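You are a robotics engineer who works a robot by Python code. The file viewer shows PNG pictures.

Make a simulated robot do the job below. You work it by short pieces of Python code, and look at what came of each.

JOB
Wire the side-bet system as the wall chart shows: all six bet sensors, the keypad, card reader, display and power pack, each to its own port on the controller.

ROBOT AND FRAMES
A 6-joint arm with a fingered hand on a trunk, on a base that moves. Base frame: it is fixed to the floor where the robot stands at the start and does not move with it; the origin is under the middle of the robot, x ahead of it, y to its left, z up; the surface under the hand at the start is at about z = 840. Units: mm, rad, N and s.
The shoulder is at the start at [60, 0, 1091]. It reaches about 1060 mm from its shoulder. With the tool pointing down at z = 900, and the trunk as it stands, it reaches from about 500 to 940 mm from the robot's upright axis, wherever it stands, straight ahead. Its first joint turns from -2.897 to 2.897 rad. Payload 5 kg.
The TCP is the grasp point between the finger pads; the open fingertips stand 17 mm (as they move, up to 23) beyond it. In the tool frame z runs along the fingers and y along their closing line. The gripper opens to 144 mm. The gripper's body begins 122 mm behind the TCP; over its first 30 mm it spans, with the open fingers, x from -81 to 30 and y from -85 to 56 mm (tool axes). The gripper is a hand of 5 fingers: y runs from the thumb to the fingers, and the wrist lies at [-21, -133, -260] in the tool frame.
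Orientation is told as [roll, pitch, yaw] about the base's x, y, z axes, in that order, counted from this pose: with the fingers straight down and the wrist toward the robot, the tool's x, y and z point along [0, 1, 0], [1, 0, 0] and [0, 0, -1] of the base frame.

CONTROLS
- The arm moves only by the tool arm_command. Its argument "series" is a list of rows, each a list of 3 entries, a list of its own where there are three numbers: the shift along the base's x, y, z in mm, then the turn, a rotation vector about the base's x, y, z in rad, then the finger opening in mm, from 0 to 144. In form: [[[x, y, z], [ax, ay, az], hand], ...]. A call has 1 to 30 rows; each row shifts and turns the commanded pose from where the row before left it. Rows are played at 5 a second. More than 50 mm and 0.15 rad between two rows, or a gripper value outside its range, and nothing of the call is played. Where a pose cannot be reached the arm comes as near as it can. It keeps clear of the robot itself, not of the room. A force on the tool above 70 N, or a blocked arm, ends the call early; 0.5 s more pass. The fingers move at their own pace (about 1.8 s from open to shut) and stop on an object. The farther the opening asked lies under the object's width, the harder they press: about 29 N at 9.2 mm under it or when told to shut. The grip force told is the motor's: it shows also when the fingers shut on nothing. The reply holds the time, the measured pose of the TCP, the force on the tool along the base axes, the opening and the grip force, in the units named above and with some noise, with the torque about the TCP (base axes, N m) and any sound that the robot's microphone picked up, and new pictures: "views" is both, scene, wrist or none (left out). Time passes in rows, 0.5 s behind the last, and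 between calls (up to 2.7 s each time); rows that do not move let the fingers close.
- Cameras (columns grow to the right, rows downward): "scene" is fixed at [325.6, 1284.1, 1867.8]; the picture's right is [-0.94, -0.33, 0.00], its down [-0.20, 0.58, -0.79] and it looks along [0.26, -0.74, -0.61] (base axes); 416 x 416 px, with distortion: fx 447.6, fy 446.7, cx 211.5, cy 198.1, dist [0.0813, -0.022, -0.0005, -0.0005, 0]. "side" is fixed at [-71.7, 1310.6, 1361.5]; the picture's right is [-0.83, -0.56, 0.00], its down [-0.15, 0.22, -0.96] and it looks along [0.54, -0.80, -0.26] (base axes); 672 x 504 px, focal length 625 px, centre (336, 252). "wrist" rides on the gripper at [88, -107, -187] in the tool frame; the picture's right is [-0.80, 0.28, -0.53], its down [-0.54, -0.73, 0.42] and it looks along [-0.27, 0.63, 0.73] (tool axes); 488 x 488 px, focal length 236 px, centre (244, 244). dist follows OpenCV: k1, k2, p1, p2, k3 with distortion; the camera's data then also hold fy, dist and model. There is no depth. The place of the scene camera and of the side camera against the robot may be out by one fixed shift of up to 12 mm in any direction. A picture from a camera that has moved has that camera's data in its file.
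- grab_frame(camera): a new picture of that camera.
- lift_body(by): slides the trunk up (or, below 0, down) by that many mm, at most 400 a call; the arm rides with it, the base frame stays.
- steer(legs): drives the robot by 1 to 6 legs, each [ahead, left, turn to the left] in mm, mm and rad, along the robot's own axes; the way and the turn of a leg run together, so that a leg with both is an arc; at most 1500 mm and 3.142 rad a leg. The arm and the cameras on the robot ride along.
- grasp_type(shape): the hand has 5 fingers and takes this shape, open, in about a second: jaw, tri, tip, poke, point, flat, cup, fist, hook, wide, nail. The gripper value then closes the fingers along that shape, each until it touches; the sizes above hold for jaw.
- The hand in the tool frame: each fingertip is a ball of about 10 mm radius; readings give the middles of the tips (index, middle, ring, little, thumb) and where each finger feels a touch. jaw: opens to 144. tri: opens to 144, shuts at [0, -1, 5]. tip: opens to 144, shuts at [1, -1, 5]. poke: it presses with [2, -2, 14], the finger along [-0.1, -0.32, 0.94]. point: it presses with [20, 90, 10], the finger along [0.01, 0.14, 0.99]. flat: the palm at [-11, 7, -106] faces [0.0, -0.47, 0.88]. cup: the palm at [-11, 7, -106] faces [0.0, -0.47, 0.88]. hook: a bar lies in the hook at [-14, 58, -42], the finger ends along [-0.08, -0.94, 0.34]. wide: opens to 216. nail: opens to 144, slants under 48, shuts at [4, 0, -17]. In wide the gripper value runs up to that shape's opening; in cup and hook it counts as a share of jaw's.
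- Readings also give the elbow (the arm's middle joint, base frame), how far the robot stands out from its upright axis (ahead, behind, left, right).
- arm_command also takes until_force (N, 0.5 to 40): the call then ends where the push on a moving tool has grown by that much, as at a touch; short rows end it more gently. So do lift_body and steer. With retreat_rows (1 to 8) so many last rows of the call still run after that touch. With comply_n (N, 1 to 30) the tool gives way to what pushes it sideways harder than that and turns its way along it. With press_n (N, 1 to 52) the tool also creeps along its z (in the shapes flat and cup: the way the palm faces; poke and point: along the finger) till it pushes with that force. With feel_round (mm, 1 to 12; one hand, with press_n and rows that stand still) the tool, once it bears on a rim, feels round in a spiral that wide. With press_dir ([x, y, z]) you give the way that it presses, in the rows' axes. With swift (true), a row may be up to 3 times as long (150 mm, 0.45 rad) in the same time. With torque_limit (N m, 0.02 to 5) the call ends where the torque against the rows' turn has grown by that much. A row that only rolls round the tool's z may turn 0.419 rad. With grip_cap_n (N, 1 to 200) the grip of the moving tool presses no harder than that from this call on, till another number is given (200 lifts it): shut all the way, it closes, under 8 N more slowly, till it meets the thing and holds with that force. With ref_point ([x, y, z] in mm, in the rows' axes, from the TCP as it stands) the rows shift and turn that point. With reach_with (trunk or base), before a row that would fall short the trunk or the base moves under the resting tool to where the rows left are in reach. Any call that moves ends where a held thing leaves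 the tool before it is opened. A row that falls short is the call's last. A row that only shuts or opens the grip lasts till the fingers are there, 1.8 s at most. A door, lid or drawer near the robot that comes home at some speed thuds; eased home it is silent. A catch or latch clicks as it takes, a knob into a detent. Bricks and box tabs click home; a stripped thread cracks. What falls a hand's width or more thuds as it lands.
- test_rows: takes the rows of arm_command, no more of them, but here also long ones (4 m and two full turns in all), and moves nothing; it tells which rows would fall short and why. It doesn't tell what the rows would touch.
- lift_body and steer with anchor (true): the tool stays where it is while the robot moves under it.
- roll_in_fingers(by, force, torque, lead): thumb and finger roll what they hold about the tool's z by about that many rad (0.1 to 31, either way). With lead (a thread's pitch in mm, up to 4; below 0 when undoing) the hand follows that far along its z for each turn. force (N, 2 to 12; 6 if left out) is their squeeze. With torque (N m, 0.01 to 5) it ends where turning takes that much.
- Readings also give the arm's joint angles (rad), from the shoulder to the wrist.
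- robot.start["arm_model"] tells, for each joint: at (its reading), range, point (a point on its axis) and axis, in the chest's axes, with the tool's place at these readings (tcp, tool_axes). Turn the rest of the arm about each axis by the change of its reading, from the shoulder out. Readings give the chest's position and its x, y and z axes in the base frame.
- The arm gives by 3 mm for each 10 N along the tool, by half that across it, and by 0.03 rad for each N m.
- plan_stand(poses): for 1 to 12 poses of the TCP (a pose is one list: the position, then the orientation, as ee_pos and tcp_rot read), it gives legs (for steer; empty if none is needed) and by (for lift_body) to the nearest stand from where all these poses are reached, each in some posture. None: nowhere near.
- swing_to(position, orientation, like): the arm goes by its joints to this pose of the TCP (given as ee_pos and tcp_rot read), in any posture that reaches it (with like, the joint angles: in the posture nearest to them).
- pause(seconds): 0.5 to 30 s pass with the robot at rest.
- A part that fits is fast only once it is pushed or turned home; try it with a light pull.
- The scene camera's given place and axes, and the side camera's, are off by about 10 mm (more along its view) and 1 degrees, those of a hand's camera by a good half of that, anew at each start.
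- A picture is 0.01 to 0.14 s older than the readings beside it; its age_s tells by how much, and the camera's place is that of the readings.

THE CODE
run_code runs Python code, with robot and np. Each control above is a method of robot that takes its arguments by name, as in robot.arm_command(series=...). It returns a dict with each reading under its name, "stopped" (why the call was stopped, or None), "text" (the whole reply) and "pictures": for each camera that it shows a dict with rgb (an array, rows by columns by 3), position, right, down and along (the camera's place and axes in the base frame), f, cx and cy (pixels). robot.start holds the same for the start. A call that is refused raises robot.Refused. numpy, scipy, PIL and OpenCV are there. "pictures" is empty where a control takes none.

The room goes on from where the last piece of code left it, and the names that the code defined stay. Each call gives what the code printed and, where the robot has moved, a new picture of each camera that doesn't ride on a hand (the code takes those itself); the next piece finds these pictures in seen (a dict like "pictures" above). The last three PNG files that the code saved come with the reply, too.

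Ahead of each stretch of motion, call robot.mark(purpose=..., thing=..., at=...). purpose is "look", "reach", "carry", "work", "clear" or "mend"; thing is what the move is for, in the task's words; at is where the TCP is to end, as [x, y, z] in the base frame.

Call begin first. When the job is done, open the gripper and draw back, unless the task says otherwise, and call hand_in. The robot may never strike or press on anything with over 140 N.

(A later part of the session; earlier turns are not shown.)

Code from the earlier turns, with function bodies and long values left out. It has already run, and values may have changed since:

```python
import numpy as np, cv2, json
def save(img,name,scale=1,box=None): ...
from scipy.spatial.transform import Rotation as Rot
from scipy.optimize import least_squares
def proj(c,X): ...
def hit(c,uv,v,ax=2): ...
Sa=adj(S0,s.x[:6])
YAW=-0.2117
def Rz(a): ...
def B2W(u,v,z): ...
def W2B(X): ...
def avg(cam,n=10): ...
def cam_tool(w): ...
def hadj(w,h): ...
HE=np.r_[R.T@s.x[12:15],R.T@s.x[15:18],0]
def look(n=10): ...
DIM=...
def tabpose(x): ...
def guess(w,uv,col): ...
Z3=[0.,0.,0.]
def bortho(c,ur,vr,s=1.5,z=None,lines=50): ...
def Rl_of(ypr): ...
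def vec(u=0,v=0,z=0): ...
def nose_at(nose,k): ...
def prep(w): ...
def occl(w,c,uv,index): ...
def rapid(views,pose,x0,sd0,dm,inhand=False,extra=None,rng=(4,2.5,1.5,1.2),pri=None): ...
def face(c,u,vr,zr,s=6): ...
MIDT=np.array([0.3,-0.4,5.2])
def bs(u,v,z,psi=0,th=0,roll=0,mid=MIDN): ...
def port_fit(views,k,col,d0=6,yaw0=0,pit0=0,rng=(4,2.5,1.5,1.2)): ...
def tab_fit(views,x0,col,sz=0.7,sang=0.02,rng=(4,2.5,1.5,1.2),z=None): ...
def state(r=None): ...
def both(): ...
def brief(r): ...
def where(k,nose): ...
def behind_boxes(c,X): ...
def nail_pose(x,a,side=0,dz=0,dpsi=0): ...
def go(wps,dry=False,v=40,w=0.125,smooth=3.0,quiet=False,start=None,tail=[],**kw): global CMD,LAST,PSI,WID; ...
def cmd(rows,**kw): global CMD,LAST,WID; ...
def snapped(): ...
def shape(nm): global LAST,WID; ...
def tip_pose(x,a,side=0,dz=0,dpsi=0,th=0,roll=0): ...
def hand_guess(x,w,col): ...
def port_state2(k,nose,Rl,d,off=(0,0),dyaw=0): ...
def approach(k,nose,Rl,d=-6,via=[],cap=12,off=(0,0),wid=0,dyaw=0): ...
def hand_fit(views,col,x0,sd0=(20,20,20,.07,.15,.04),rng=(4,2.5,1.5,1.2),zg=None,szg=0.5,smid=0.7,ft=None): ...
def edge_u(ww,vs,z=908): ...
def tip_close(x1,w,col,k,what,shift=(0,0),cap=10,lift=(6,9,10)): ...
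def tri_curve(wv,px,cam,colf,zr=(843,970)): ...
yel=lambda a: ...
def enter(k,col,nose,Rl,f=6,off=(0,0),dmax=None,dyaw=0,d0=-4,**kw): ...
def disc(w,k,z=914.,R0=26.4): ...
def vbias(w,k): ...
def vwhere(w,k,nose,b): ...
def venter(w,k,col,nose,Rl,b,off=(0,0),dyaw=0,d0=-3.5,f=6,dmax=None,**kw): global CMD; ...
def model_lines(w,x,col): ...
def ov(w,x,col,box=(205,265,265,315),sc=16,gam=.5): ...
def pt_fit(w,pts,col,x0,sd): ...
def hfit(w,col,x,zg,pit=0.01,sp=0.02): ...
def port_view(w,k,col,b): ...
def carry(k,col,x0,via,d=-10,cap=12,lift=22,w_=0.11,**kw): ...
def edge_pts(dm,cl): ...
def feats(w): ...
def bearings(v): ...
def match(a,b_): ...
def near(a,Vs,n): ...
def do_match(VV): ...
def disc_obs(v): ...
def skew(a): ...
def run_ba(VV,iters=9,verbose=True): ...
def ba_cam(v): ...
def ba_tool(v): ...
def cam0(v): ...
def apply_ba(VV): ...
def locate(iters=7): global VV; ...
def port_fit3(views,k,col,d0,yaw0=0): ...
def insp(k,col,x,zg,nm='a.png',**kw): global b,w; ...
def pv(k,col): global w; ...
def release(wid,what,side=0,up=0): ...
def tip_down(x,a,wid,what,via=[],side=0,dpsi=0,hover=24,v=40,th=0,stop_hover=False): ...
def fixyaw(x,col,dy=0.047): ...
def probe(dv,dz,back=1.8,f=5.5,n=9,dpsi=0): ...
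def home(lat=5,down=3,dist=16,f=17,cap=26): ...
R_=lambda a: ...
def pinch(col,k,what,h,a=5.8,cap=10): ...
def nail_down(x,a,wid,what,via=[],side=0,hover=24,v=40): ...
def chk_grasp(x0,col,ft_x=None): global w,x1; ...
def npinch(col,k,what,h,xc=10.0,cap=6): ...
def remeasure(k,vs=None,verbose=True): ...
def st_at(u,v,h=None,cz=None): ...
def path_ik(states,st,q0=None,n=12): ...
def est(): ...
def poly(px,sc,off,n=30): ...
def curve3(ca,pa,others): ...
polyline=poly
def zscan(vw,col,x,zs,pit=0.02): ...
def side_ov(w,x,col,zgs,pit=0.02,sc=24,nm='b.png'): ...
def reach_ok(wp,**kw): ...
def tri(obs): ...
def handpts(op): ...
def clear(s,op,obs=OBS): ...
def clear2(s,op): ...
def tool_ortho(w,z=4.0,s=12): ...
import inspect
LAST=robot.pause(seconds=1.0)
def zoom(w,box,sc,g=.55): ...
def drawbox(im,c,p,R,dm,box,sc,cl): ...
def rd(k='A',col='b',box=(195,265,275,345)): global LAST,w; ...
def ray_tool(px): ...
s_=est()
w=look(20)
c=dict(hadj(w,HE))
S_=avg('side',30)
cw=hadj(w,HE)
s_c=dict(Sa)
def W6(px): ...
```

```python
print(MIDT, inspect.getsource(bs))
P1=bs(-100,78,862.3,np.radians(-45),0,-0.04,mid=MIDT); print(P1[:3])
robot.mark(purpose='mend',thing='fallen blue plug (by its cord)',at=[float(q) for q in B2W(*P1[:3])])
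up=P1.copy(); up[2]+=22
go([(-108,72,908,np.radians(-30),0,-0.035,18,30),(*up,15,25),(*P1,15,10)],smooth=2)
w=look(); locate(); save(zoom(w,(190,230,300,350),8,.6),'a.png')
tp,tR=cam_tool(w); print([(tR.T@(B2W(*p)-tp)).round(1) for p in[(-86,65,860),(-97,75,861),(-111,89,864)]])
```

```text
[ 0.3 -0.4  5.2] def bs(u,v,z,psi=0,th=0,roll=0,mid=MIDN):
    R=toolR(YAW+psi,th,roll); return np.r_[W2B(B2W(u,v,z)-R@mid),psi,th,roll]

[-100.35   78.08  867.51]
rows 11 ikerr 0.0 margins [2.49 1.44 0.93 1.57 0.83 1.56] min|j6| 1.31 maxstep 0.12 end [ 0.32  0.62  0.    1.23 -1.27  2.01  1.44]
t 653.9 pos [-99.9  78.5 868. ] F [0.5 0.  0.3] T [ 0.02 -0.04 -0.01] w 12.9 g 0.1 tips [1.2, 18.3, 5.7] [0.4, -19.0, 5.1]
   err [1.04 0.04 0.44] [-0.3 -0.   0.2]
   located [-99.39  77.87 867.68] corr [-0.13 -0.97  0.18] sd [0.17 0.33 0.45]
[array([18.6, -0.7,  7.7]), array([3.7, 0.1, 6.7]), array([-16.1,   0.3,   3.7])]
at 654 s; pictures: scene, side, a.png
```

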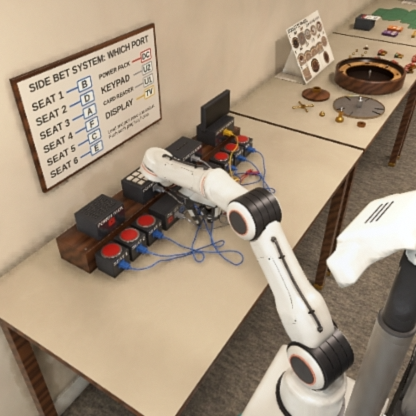

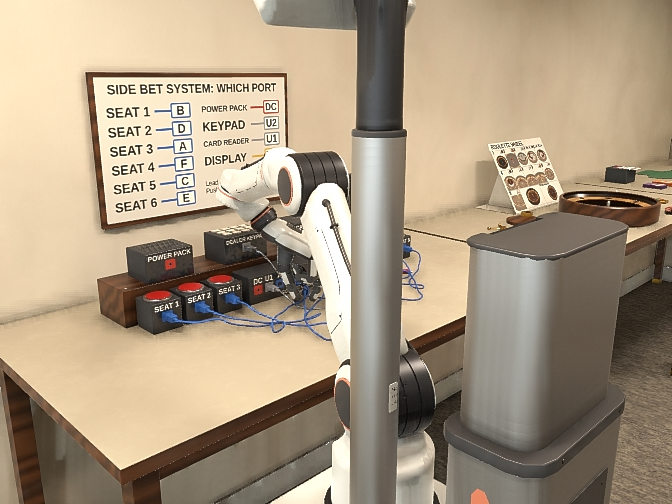

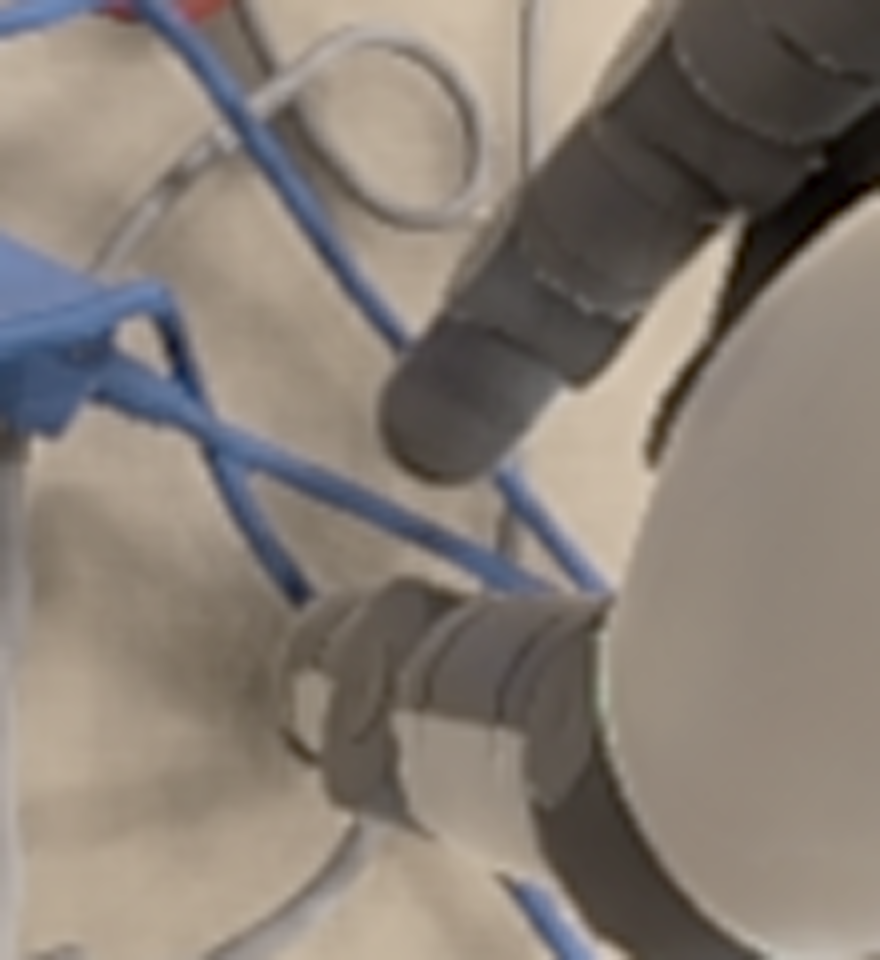

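```python
cw=hadj(w,HE); print(ray_tool((239.5,293.3)), [ (lambda o,d:(o+d*(z-o[2])/d[2]).round(1))(*ray_tool((239.5,293.3))) for z in(5,7,9,11)])
cmd([[vec(0,0,-1.0),Z3,15.],[Z3,Z3,0.]],grip_cap_n=10)
w=look(); save(zoom(w,(170,230,300,350),7,.6),'a.png')
```

```text
(array([  86.15, -107.28, -188.5 ]), array([-0.36,  0.47,  0.83])) [array([3.3, 1.8, 5. ]), array([2.5, 3. , 7. ]), array([1.6, 4.1, 9. ]), array([ 0.8,  5.2, 11. ])]
t 655.0 pos [-99.4  79.9 867. ] F [-0.1  0.1  1. ] T [ 0.03  0.01 -0.02] w 0.0 g 5.5 tips [1.5, 9.4, 6.6] [0.0, -10.1, 5.9]
at 655 s; pictures: scene, side, a.png
```

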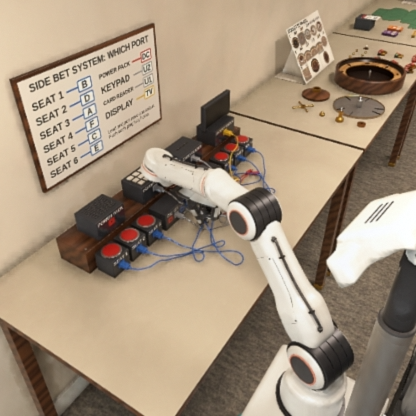

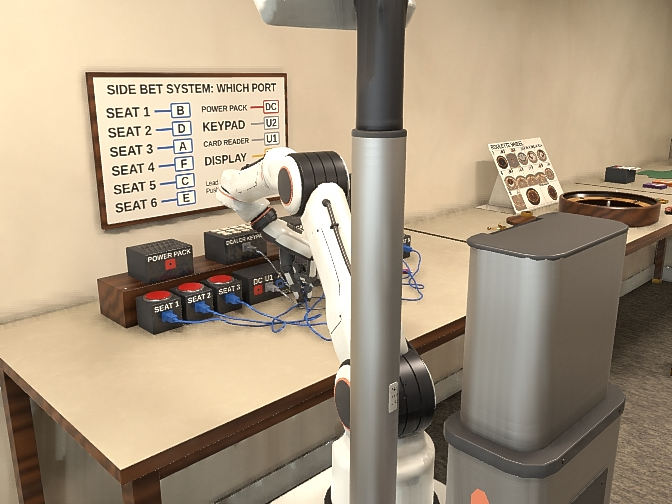

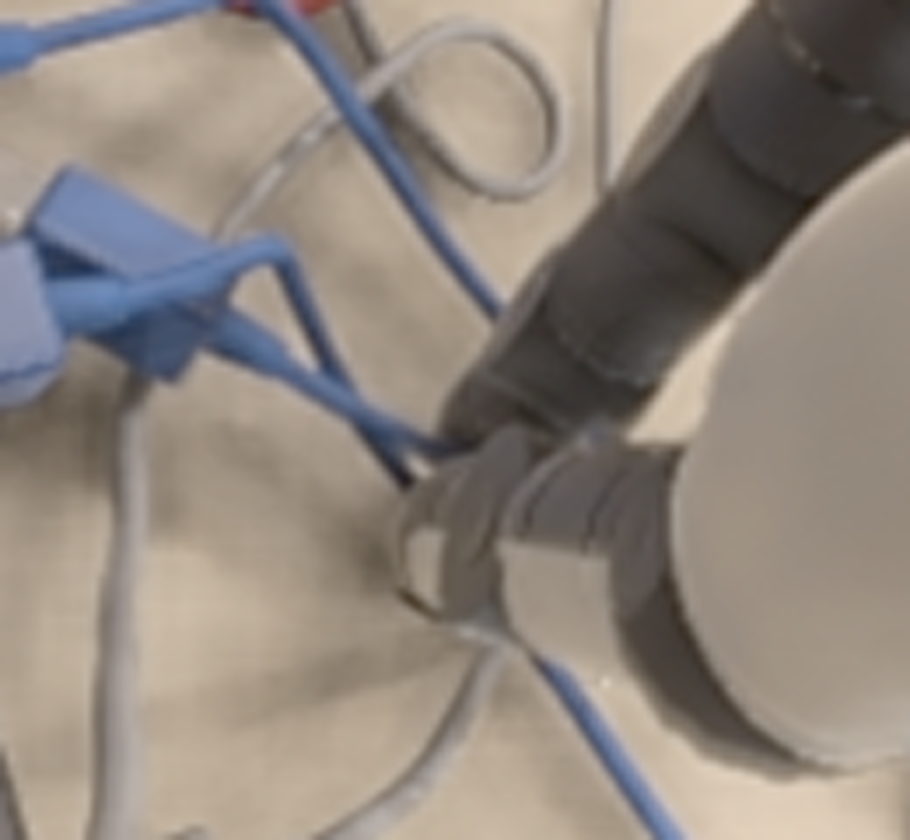

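```python
cmd([[vec(-2,2,3),Z3,0.],[vec(-4,4,4),Z3,0.],[vec(-4,4,4),Z3,0.]],until_force=3,grip_cap_n=12)
w=look(); save(zoom(w,(150,220,300,350),6,.6),'a.png')
```

```text
t 656.5 pos [-110.1   89.8  878.4] F [ 0.  -0.1  0.3] T [-0.01 -0.    0.02] w 0.0 g 11.8 tips [3.2, 5.0, 5.9] [0.9, -10.2, 5.1]
at 657 s; pictures: scene, side, a.png
```

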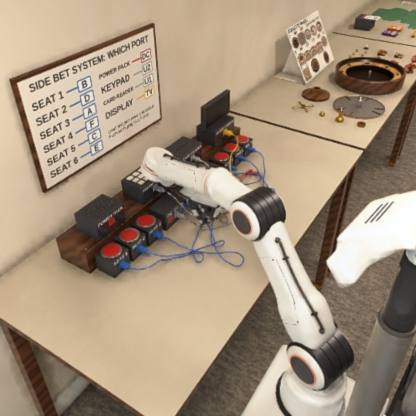

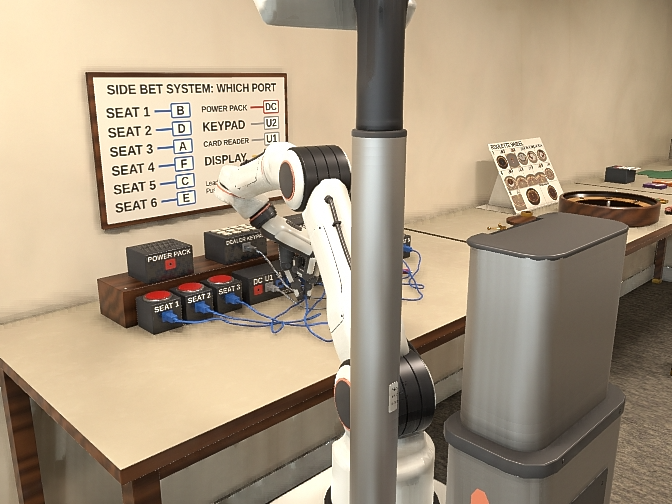

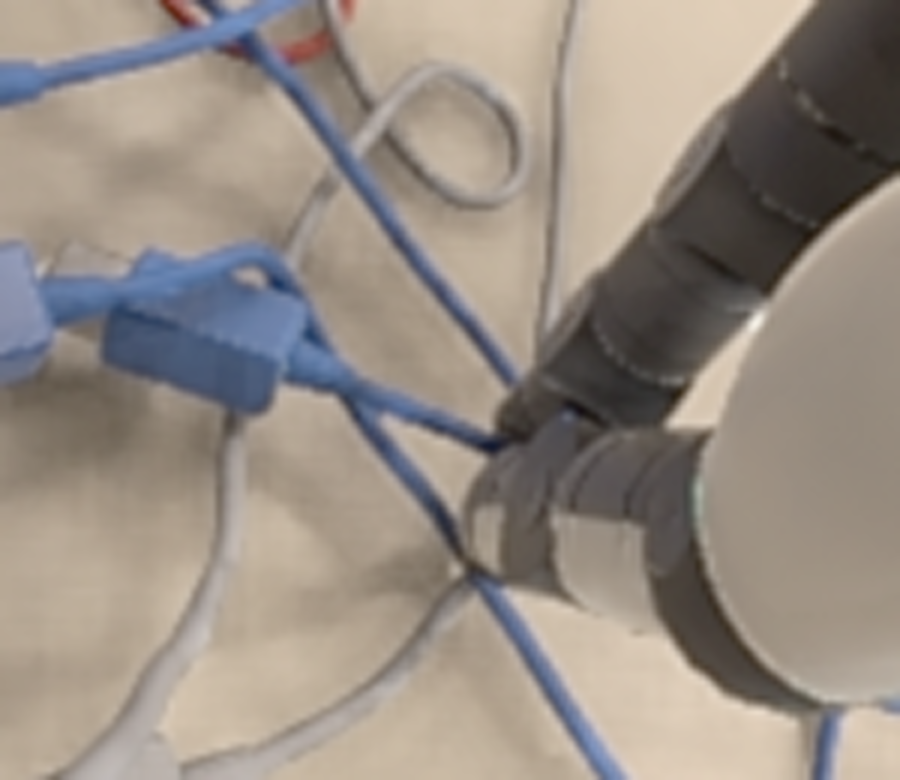

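```python
robot.mark(purpose='mend',thing='fallen blue plug (to the clear patch)',at=[float(q) for q in B2W(-115,150,945)])
r_=np.radians
go([(-126,105,896,r_(-45),0,-0.04,0,6),(-140,120,918,r_(-42),0,-0.04,0,8)],smooth=1,until_force=3,quiet=True)
w=look(); save(zoom(w,(130,210,300,360),6,.6),'a.png')
S_=avg('side',10); save(zoom(S_,(230,220,360,340),8,.6),'b.png')
```

```text
t 659.6 pos [-141.3  121.5  917.1] F [-0.3 -0.2  0.2] T [ 0.02 -0.02 -0.01] w 0.0 g 12.2 tips [3.2, 5.0, 5.9] [0.9, -10.2, 5.1]
   err [-1.16 -0.66 -0.23] [-0.1 -0.  -0.4]
at 660 s; pictures: scene, side, a.png, b.png
```

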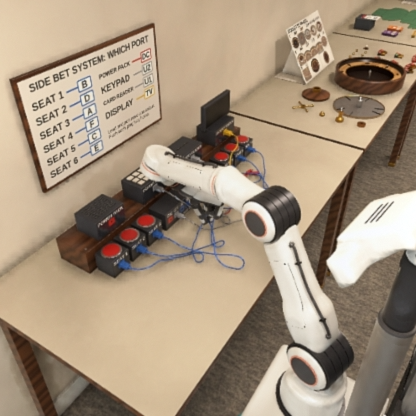

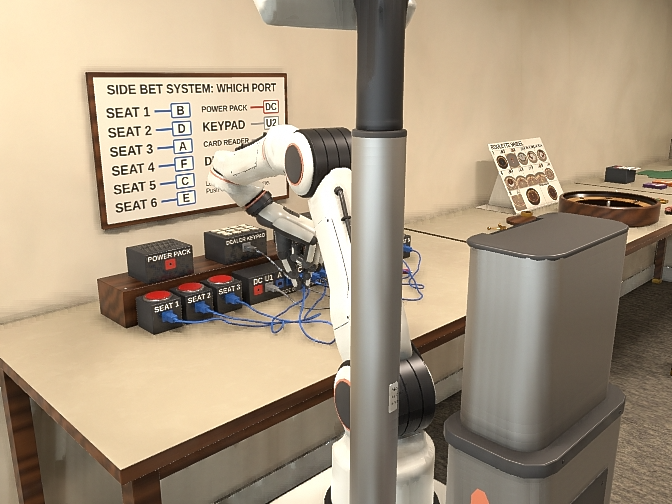

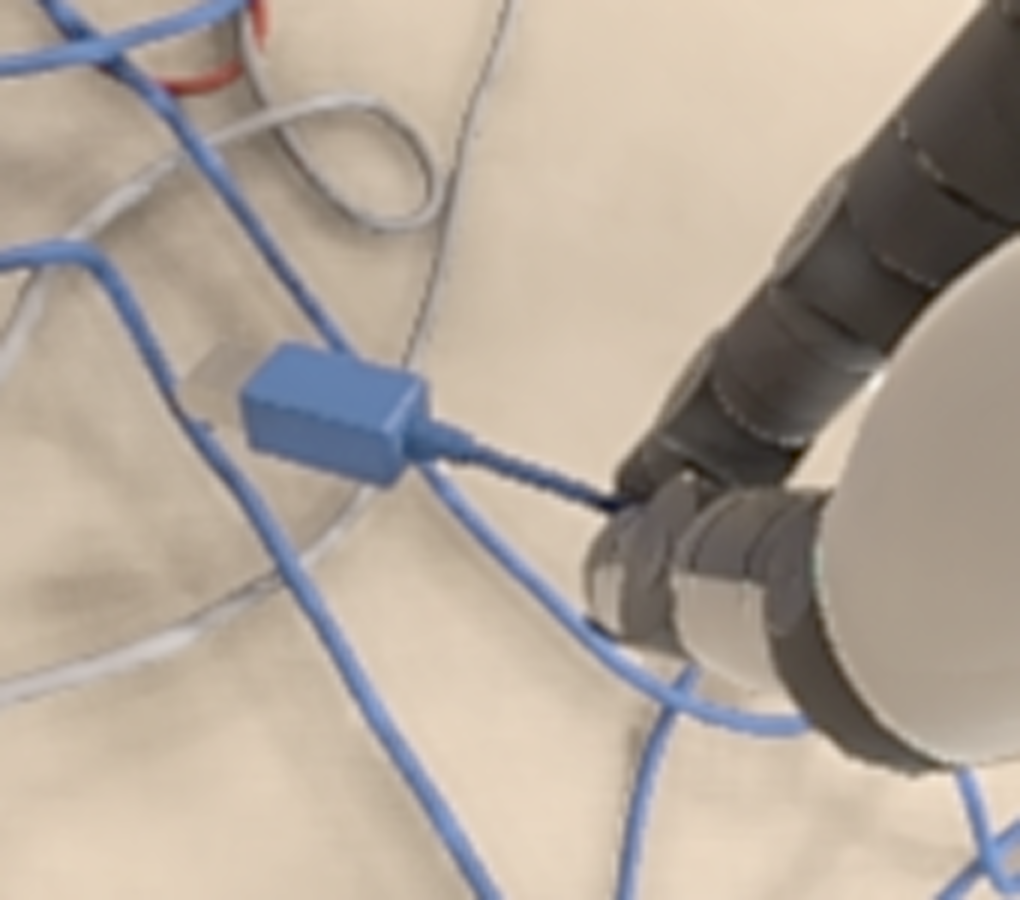

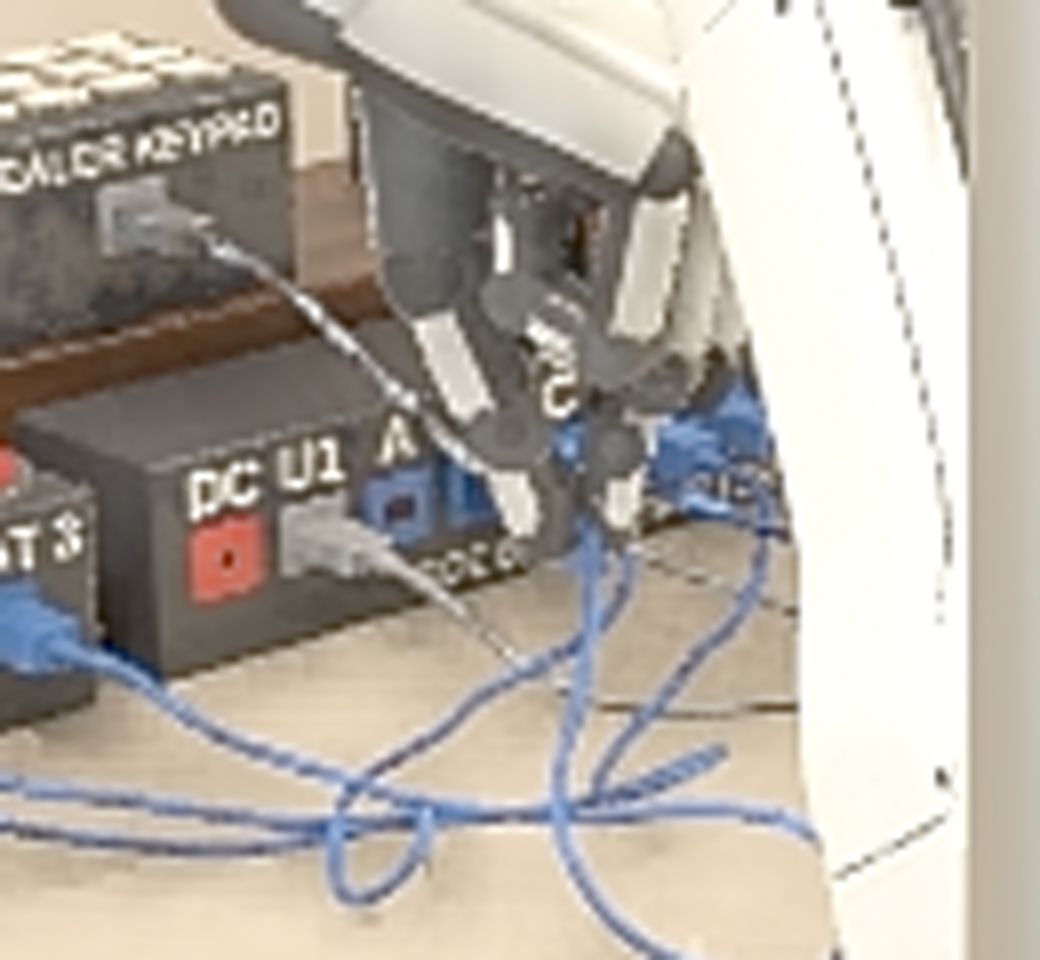

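```python
w=look(30); cw=hadj(w,HE); tp,tR=cam_tool(w)
# corner clicks in the 6x crop (130,210)
def C6(p): return (np.array(p,float)+.5)/6-.5+[130,210]
save(zoom(w,(155,255,215,300),18,.6),'a.png')
```

```text
at 660 s; pictures: a.png
```

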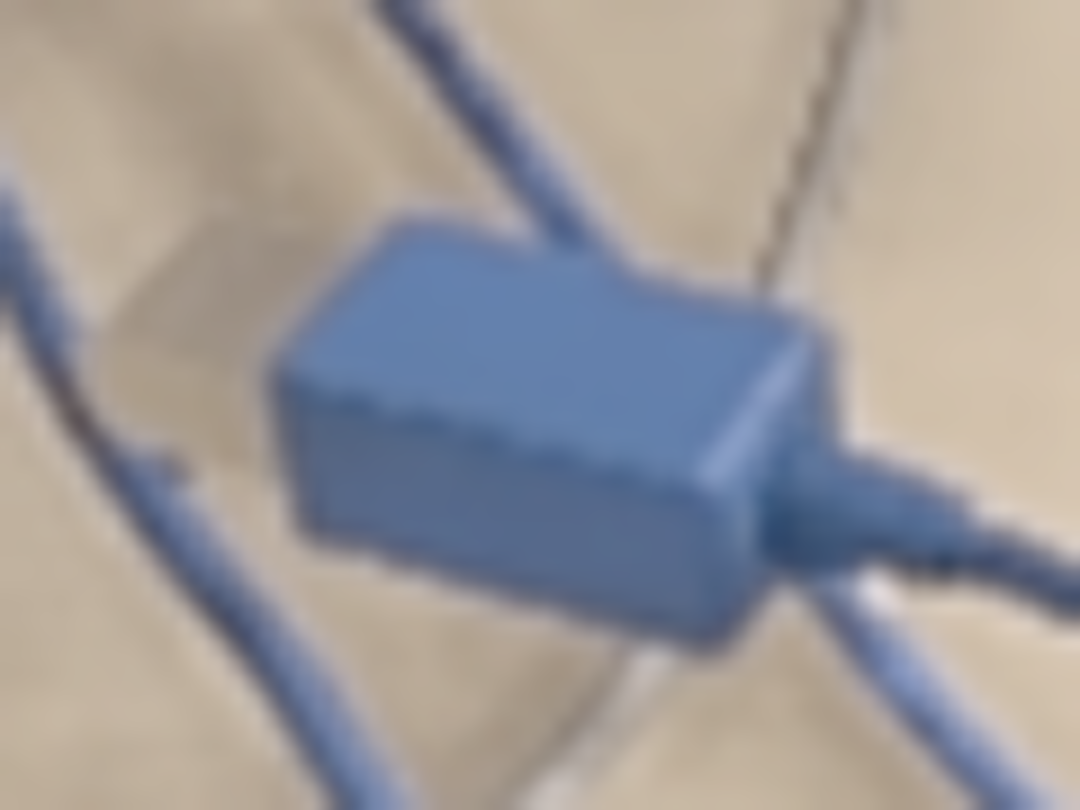

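```python
def C18(p,o=(155,255),sc=18): return (np.array(p,float)+.5)/sc-.5+o
px=C18([(405,208),(266,365),(301,537),(823,313),(700,485),(718,665)])
def pnp(w,px,sg,dm,x0):
    cw=hadj(w,HE); tp,tR=cam_tool(w); Pm=np.array(sg)*np.array(dm[:3])/2
    f=lambda y:(proj(cw,tp+(y[:3]+Pm@Rl_of(y[3:]).T)@tR.T)-px).ravel()
    so=least_squares(f,x0,x_scale=[1,1,1,.05,.05,.05]); return so.x,np.sqrt(np.mean(so.fun**2))
sg=[(1,-1,1),(1,1,1),(1,1,-1),(-1,-1,1),(-1,1,1),(-1,1,-1)]
def freefit(views,x0,dm,sd=(20,20,20,.5,.5,.5),rng=(1.5,1.2,1.0),extra=None):
    def pose(x,w): tp,tR=cam_tool(w); return tp+tR@x[:3],tR@Rl_of(x[3:])
    return rapid(views,pose,x0,np.array(sd),dm,True,extra,rng)
ims=[]
for col in('b','bs'):
    y,e=pnp(w,px,sg,DIM[col],np.array([60,0,25,0,.4,.3])); print(col,y[:3].round(1),np.degrees(y[3:]).round(1),'rms',round(e,2),'rear dist',np.linalg.norm(y[:3]-Rl_of(y[3:])[:,0]*13.4-[1,-2,6]).round(1))
    y,sd,im,c,n=freefit([w],y,DIM[col]); print('   ',y[:3].round(1),np.degrees(y[3:]).round(1),sd[:3].round(1),np.degrees(sd[3:]).round(1),round(c,2),n); ims.append(im)
save(np.hstack(ims),'a.png')
```

```text
b [53.1 -0.4 30.9] [-2.7 37.5 13.6] rms 0.32 rear dist 44.7
    [54.1 -4.4 23.1] [-2.1 36.7 15.7] [0.3 0.8 1.6] [1.1 1.3 1.6] 0.1 121
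bs [53.  -1.2 30.5] [-4.1 36.3  9.6] rms 0.56 rear dist 44.5
    [54.6 -8.8 14. ] [-7.6 43.7  2.5] [0.3 1.  2. ] [1.3 1.3 1.7] 0.1 110
at 660 s; pictures: a.png
```

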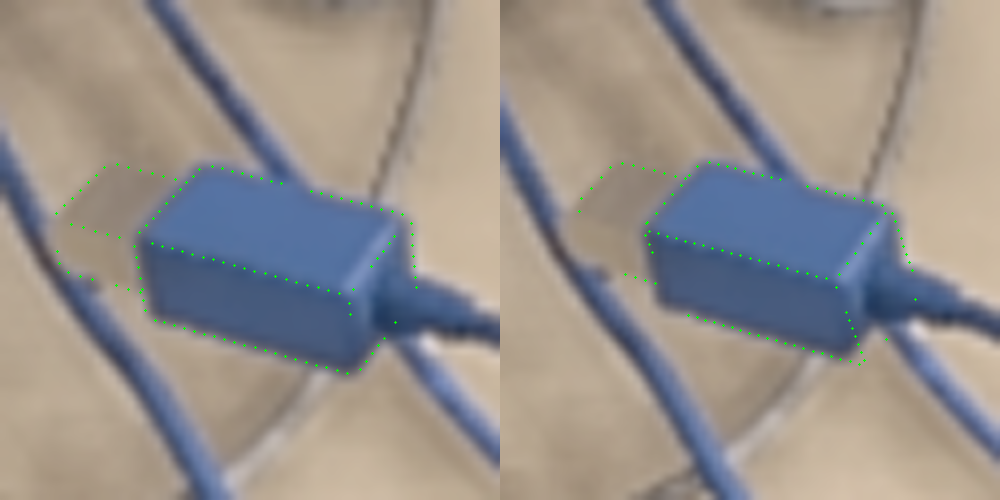

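```python
go([(-138,130,933,r_(-30),0,-0.08,0,20),(-120,155,930,r_(-5),0,-0.15,0,25),(-104,163,903,r_(0),0,-0.18,0,20),(-104,163,893,r_(0),0,-0.18,0,10)],smooth=2,w=0.11)
w=look(); locate(); y,sd,im,c,n=freefit([w],np.array([54,-2,26,-0.04,.64,.26]),DIM['b'],rng=(4,3,2,1.5,1.2)); tp,tR=cam_tool(w)
print(y[:3].round(1),np.degrees(y[3:]).round(1),round(c,2),n,'nose',W2B(tp+tR@(y[:3]+Rl_of(y[3:])[:,0]*25.4)),'ypr',np.degrees(Rot.from_matrix(Rz(YAW).T@tR@Rl_of(y[3:])).as_euler('ZYX')))
save(im,'a.png'); S_=avg('side',10); save(zoom(S_,(210,240,320,340),8,.6),'b.png')
```

```text
rows 11 ikerr 0.0 margins [2.6  1.65 0.77 1.55 0.85 1.56] min|j6| 1.42 maxstep 0.09 end [ 0.11  0.22  0.    1.8  -1.31  1.42  1.44]
t 662.2 pos [-104.6  164.6  891.5] F [0.2 0.6 0.6] T [-0.01  0.01  0.03] w 0.0 g 12.5 tips [3.2, 5.0, 5.9] [0.9, -10.2, 5.1]
   err [-0.44  0.72 -1.5 ] [ 0.1  0.1 -0.2]
   located [-104.52  163.51  891.48] corr [ 0.28 -0.41  0.3 ] sd [0.17 0.33 0.22]
[50.8  4.1 40.4] [10.9 30.8 63.2] 0.2 106 nose [-32.19 154.09 838.97] ypr [ 4.73 32.19 51.08]
at 662 s; pictures: scene, side, a.png, b.png
```

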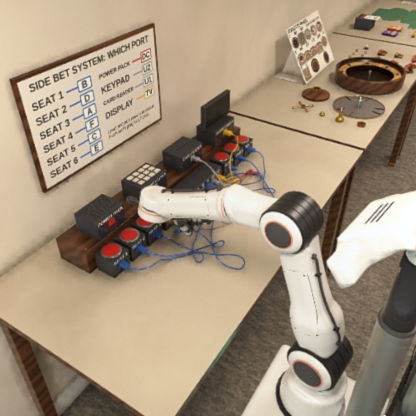

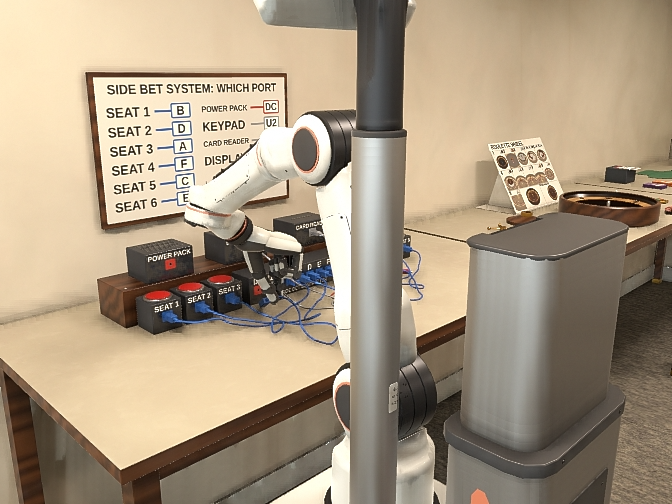

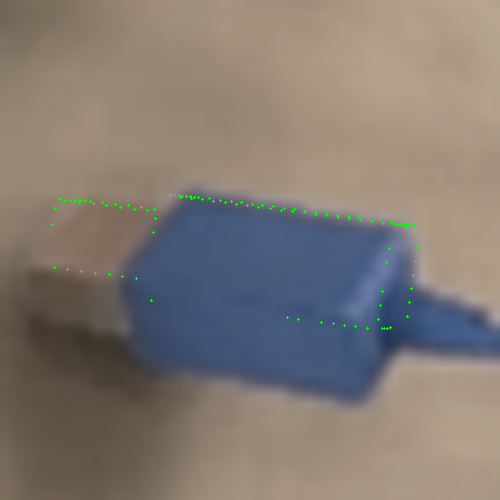

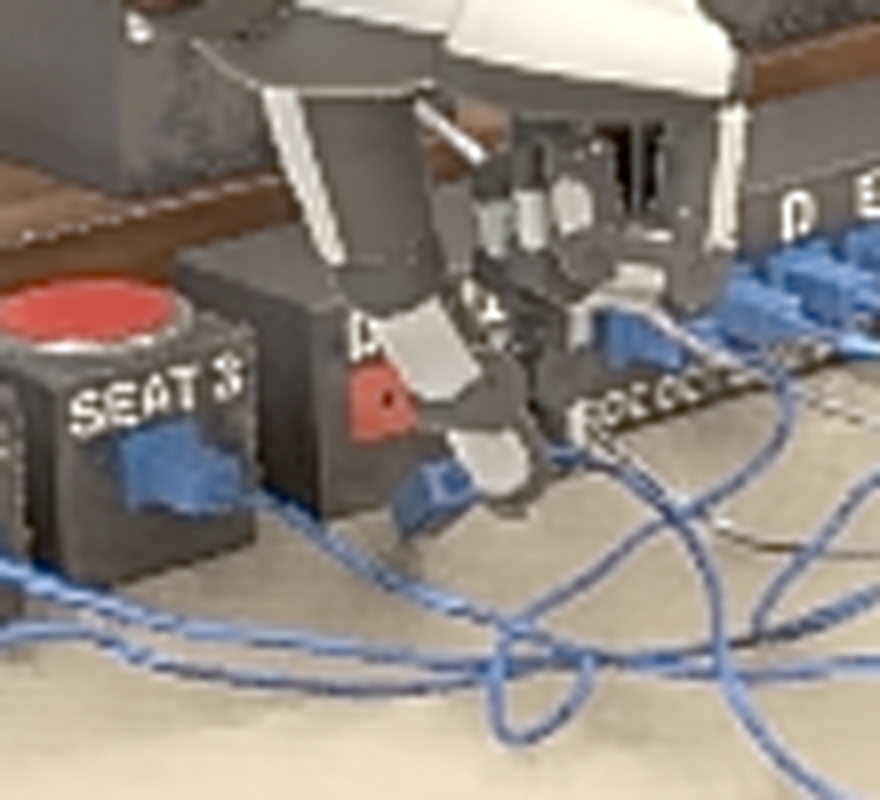

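```python
go([(-106,163,880,0,0,-0.16,0,8),(-110,163,868,0,0,-0.12,0,6)],smooth=1,quiet=True,until_force=2.5)
w=look(); save(zoom(w,(160,250,260,320),10,.6),'a.png')
```

```text
t 664.1 pos [-109.7  164.1  867.4] F [-0.1 -0.9 -0.4] T [ 0.01 -0.01  0.  ] w 0.0 g 11.8 tips [3.2, 5.0, 5.9] [0.9, -10.2, 5.1]
   err [ 1.08  0.76 -0.73] [0.  0.2 0.1]
at 664 s; pictures: scene, side, a.png
```

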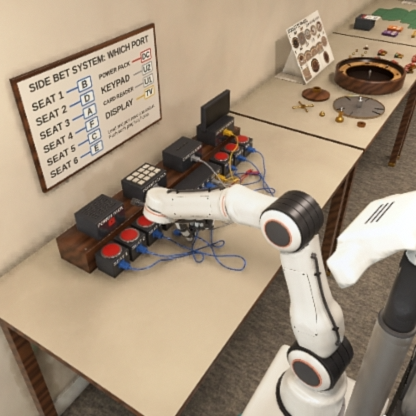

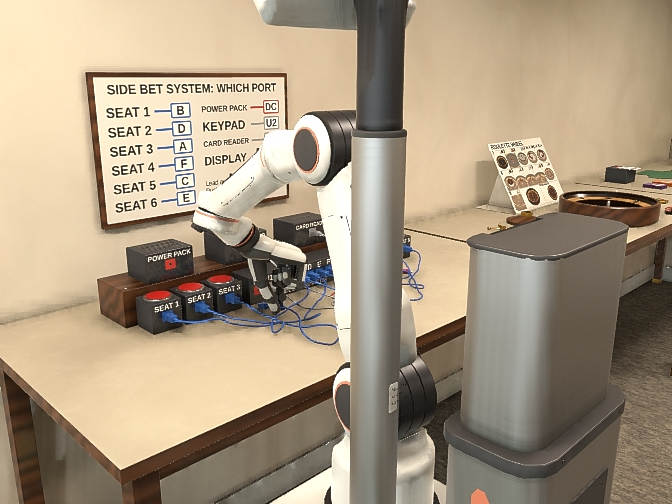

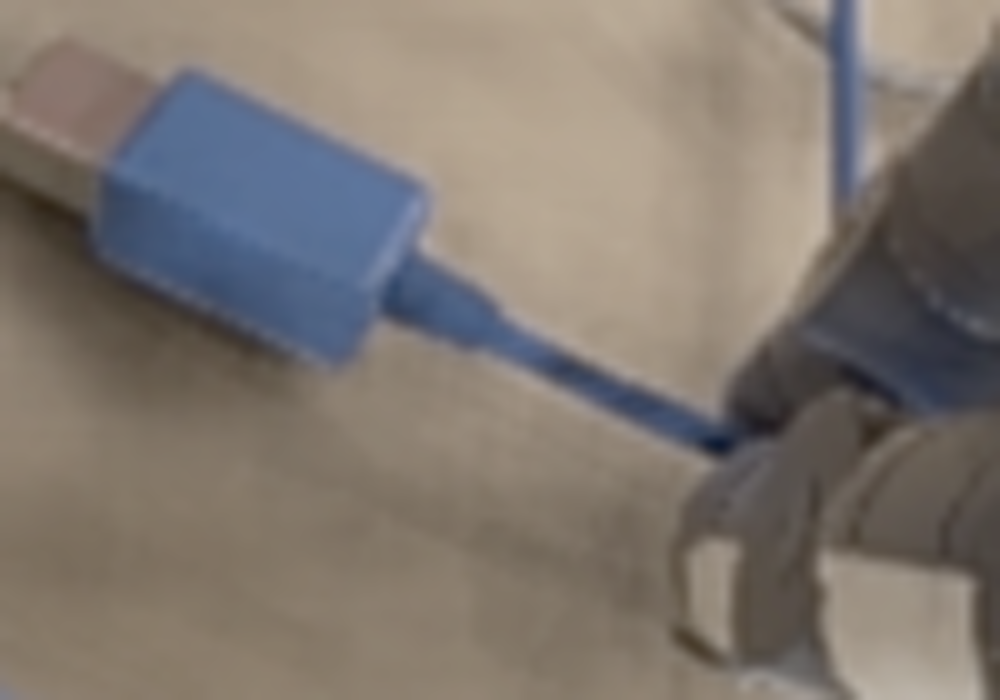

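```python
robot.mark(purpose='mend',thing='blue plug for port A (higher grip)',at=[float(q) for q in B2W(-58,162,862)])
cmd([[Z3,Z3,22.]],grip_cap_n=10)
go([(-104,163,880,0,0,-0.09,22,15),(-80,162,884,0,0,-0.055,22,20),(-70,162,880,0,0,-0.055,22,12)],smooth=1,quiet=True)
w=look(); locate(); save(zoom(w,(170,240,280,340),9,.6),'b.png')
```

```text
t 665.4 pos [-109.6  164.2  867.4] F [ 0.5 -0.5  0.1] T [0.   0.03 0.03] w 23.8 g 0.1 tips [0.6, 21.7, 5.7] [-0.6, -22.4, 4.5]
   > mean force: [-0.19, -0.16, -0.26]
t 666.8 pos [-70.4 162.7 879.7] F [ 0.6 -0.3  0.2] T [0.   0.03 0.  ] w 23.6 g 0.1 tips [0.6, 21.7, 5.7] [-0.6, -22.4, 4.5]
   err [-0.5  -0.99  0.24] [-0.  -0.3  0.2]
   located [-70.56 160.43 879.65] corr [ 0.54 -0.05 -0.75] sd [0.1  0.14 0.12]
at 667 s; pictures: scene, side, b.png
```

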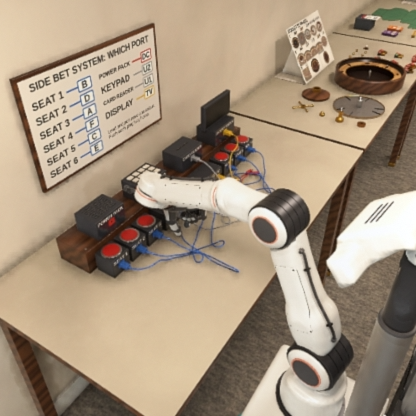

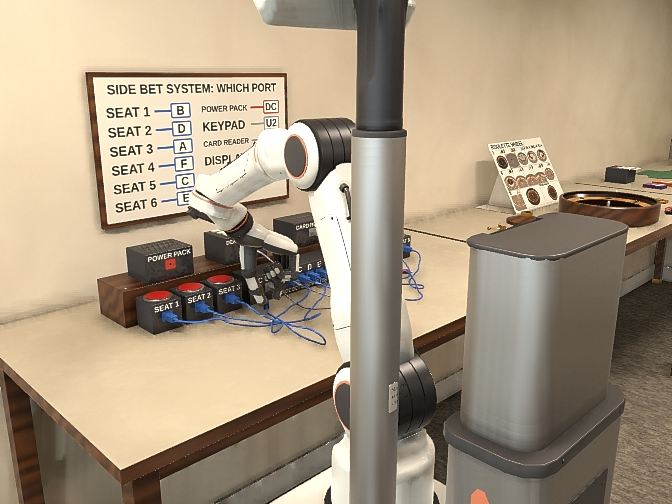

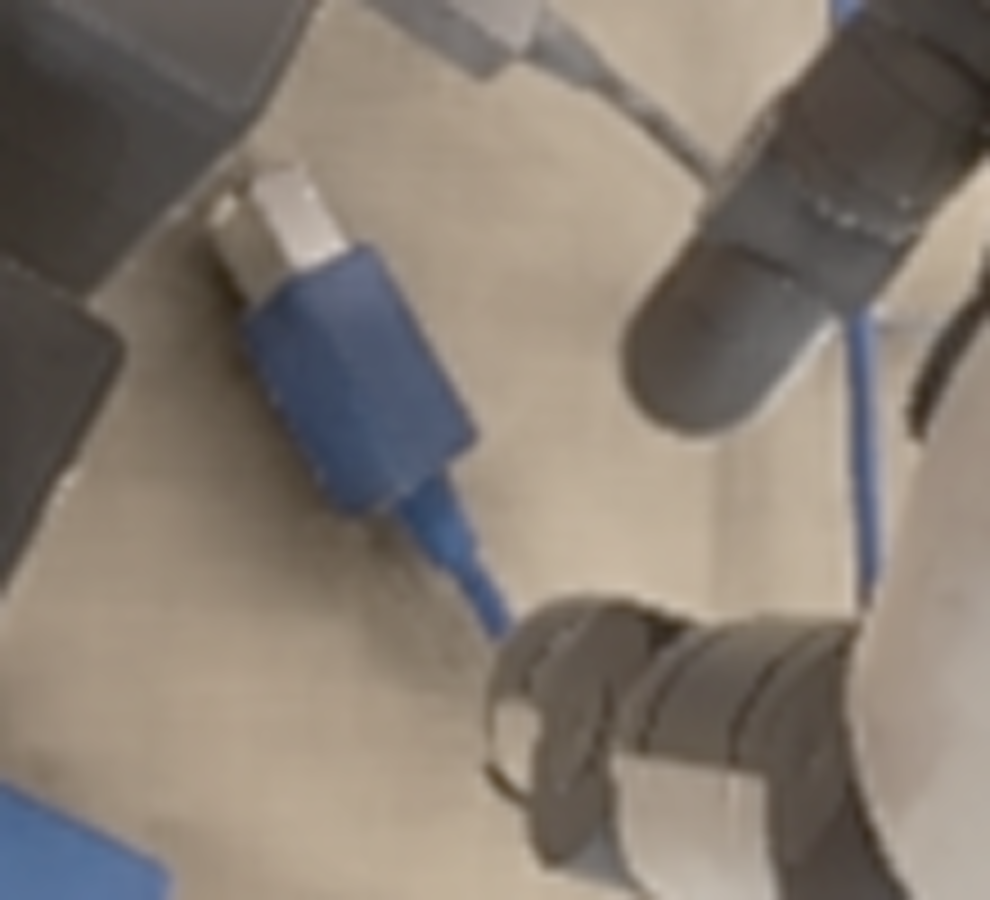

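```python
w=look(25); locate(); save(zoom(w,(185,252,235,307),18,.6),'b.png')
ims=[]
for col in('b','bs'):
    g=guess(w,(210,282),col); dm=DIM[col]
    x=np.r_[g[0],g[1],841+dm[2]/2,np.radians(-32),0,0]
    x,sd,im,c,n=rapid([w],lambda y,w=None:tabpose(y),x,np.array([20,20,1.5,1,.15,.2]),dm,False,None,(4,2.5,1.5,1.2))
    print(col,x[:3],np.degrees(x[3:]).round(1),round(c,2),n); ims.append(im); globals()['X_'+col]=x
save(np.hstack(ims),'a.png')
```

```text
located [-70.6  160.46 879.7 ] corr [ 0.51 -0.01 -0.7 ] sd [0.09 0.13 0.11]
b [-41.2  149.94 850.19] [-35.9   2.    6.4] 0.2 121
bs [-41.05 150.52 850.94] [-36.3   2.5  11.5] 0.14 120
at 667 s; pictures: b.png, a.png
```

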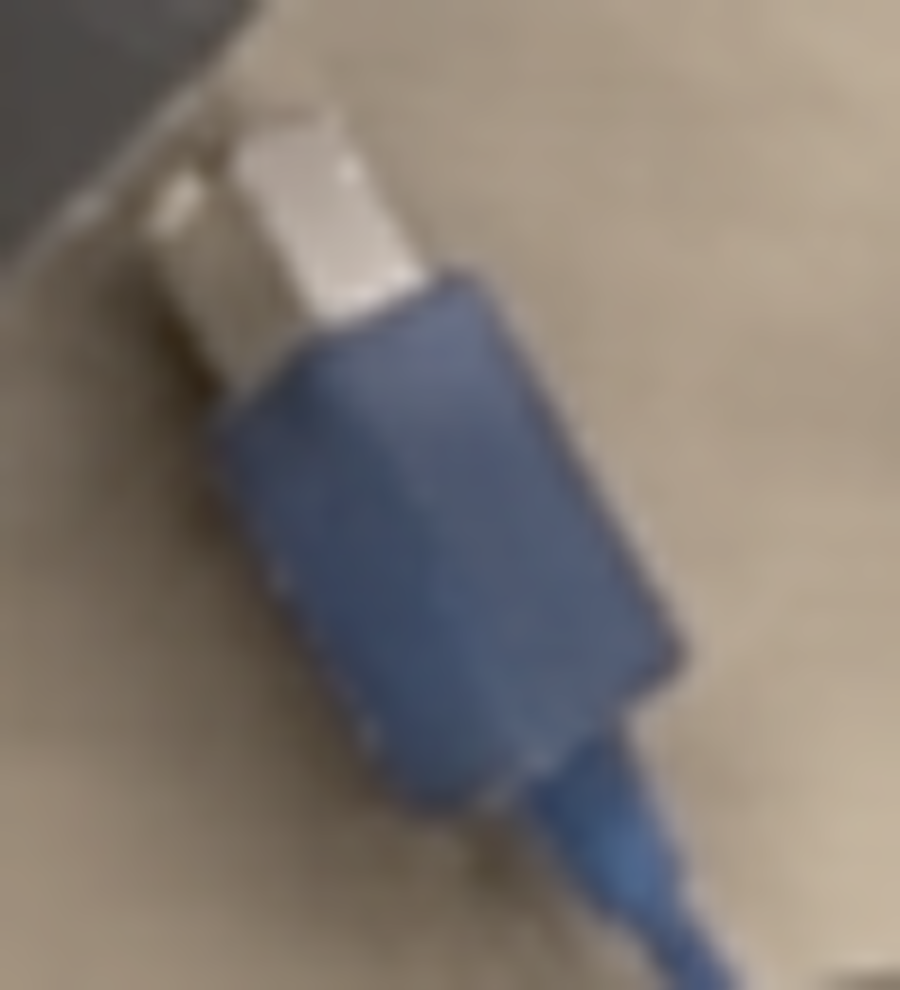

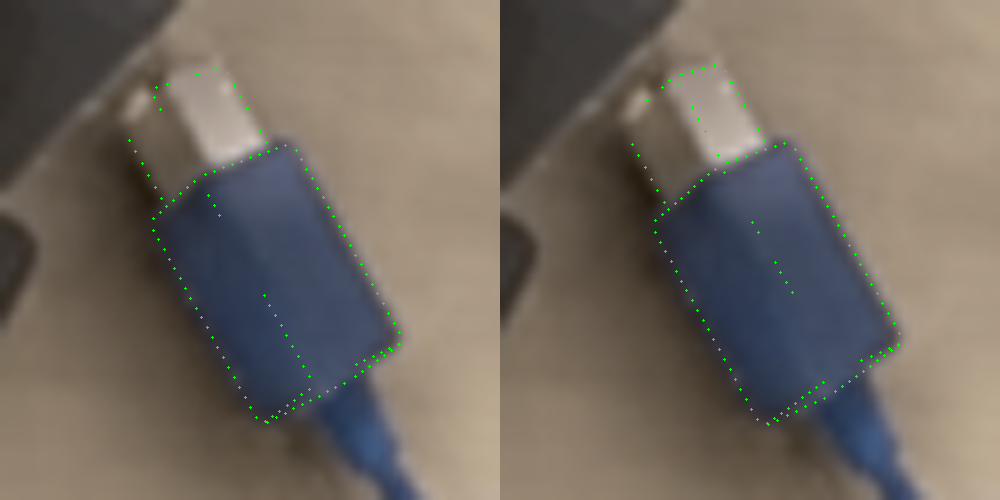

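```python
T1=(-41.8,168.0,877.5,r_(-10),0,0)
print(clear(T1,8))
robot.mark(purpose='mend',thing='tip the blue plug flat',at=[float(q) for q in B2W(-51,155,873)])
go([(-58,164,884,r_(-5),0,-0.03,14,15),(-43,168,883,r_(-10),0,0,8,12),(*T1,8,6)],smooth=1,quiet=True)
w=look(); locate(); tp,tR=cam_tool(w); ft=LAST['fingertips']; nt=W2B(tp+tR@(np.array(ft[0])+[0,4.3,11.5])); print('nail',nt)
e=np.array([np.cos(X_bs[3]),np.sin(X_bs[3])]); l=np.array([-e[1],e[0]]); print('along,left',(nt[:2]-[-41.7,149])@e,(nt[:2]-[-41.7,149])@l)
save(zoom(w,(195,245,275,335),10,.6),'a.png')
```

```text
{'shelf': 86.7, 'S1': 119.8, 'PP': 97.7}
t 668.3 pos [-43.2 168.5 878.2] F [-0.4 -0.5  0.8] T [0.01 0.   0.02] w 11.2 g 0.0 tips [2.5, 12.0, 4.0] [1.1, -12.2, 2.9]
   err [-1.35 -1.03  1.04] [-0.1  0.  -0.1]
   located [-42.96 166.17 878.42] corr [ 0.64 -0.38 -0.08] sd [0.13 0.24 0.19]
nail [-43.33 149.66 862.94]
along,left -1.7064574025529091 -0.42995621078974866
at 668 s; pictures: scene, side, a.png
```

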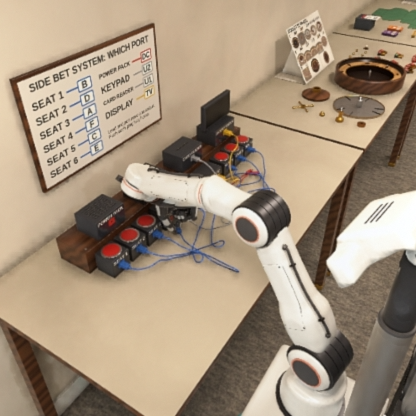

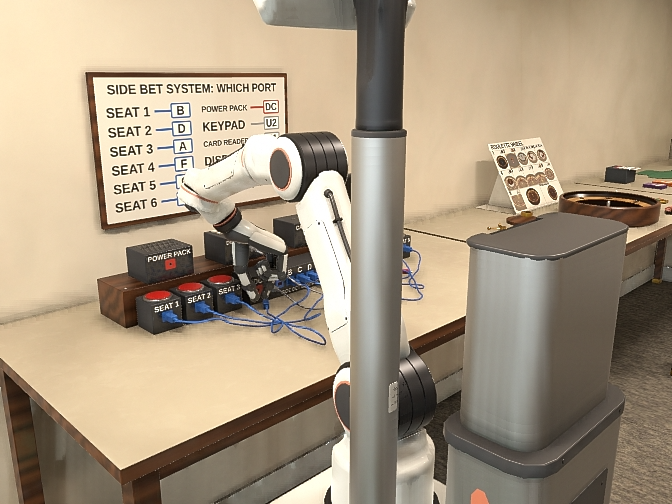

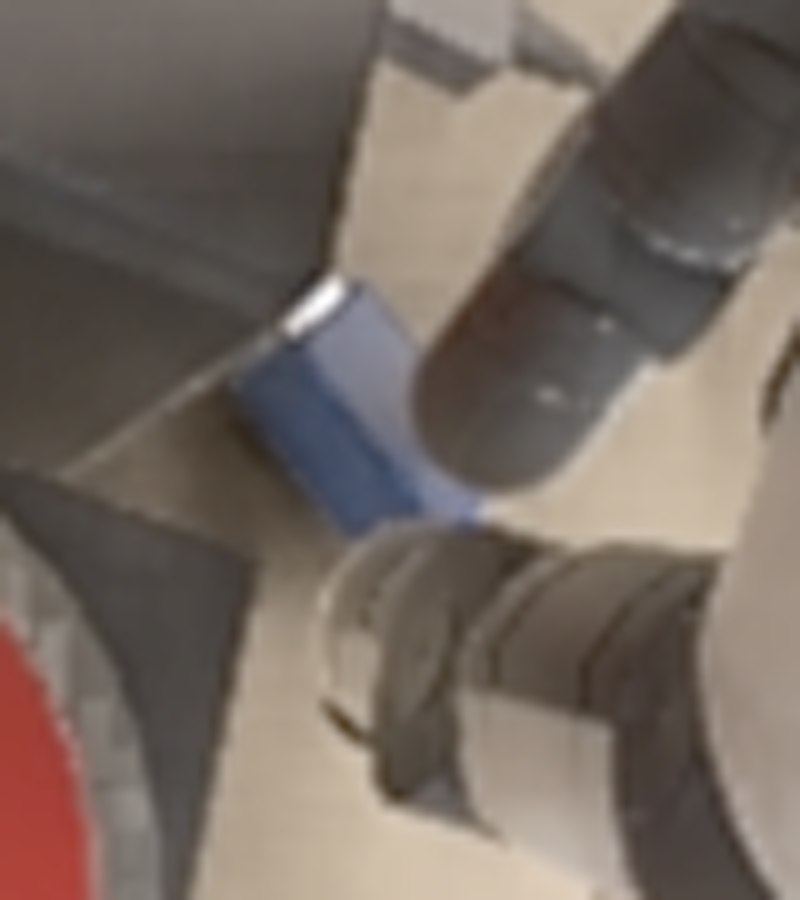

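```python
d=-l*2.3
cmd([[Z3,Z3,8.]]*4+[[vec(d[0],d[1],0),Z3,8.]]*7,press_n=2)
w=look(); locate(); save(zoom(w,(190,245,280,335),10,.6),'a.png')
```

```text
t 671.0 pos [-53.4 156.9 873. ] F [ 0.1 -0.6 -0.6] T [ 0.01 -0.03  0.01] w 9.2 g 0.0 tips [2.1, 13.6, 6.2] [-0.1, -15.1, 4.2]
   located [-51.95 154.35 873.51] corr [-0.11 -0.05  0.02] sd [0.11 0.18 0.14]
at 671 s; pictures: scene, side, a.png
```

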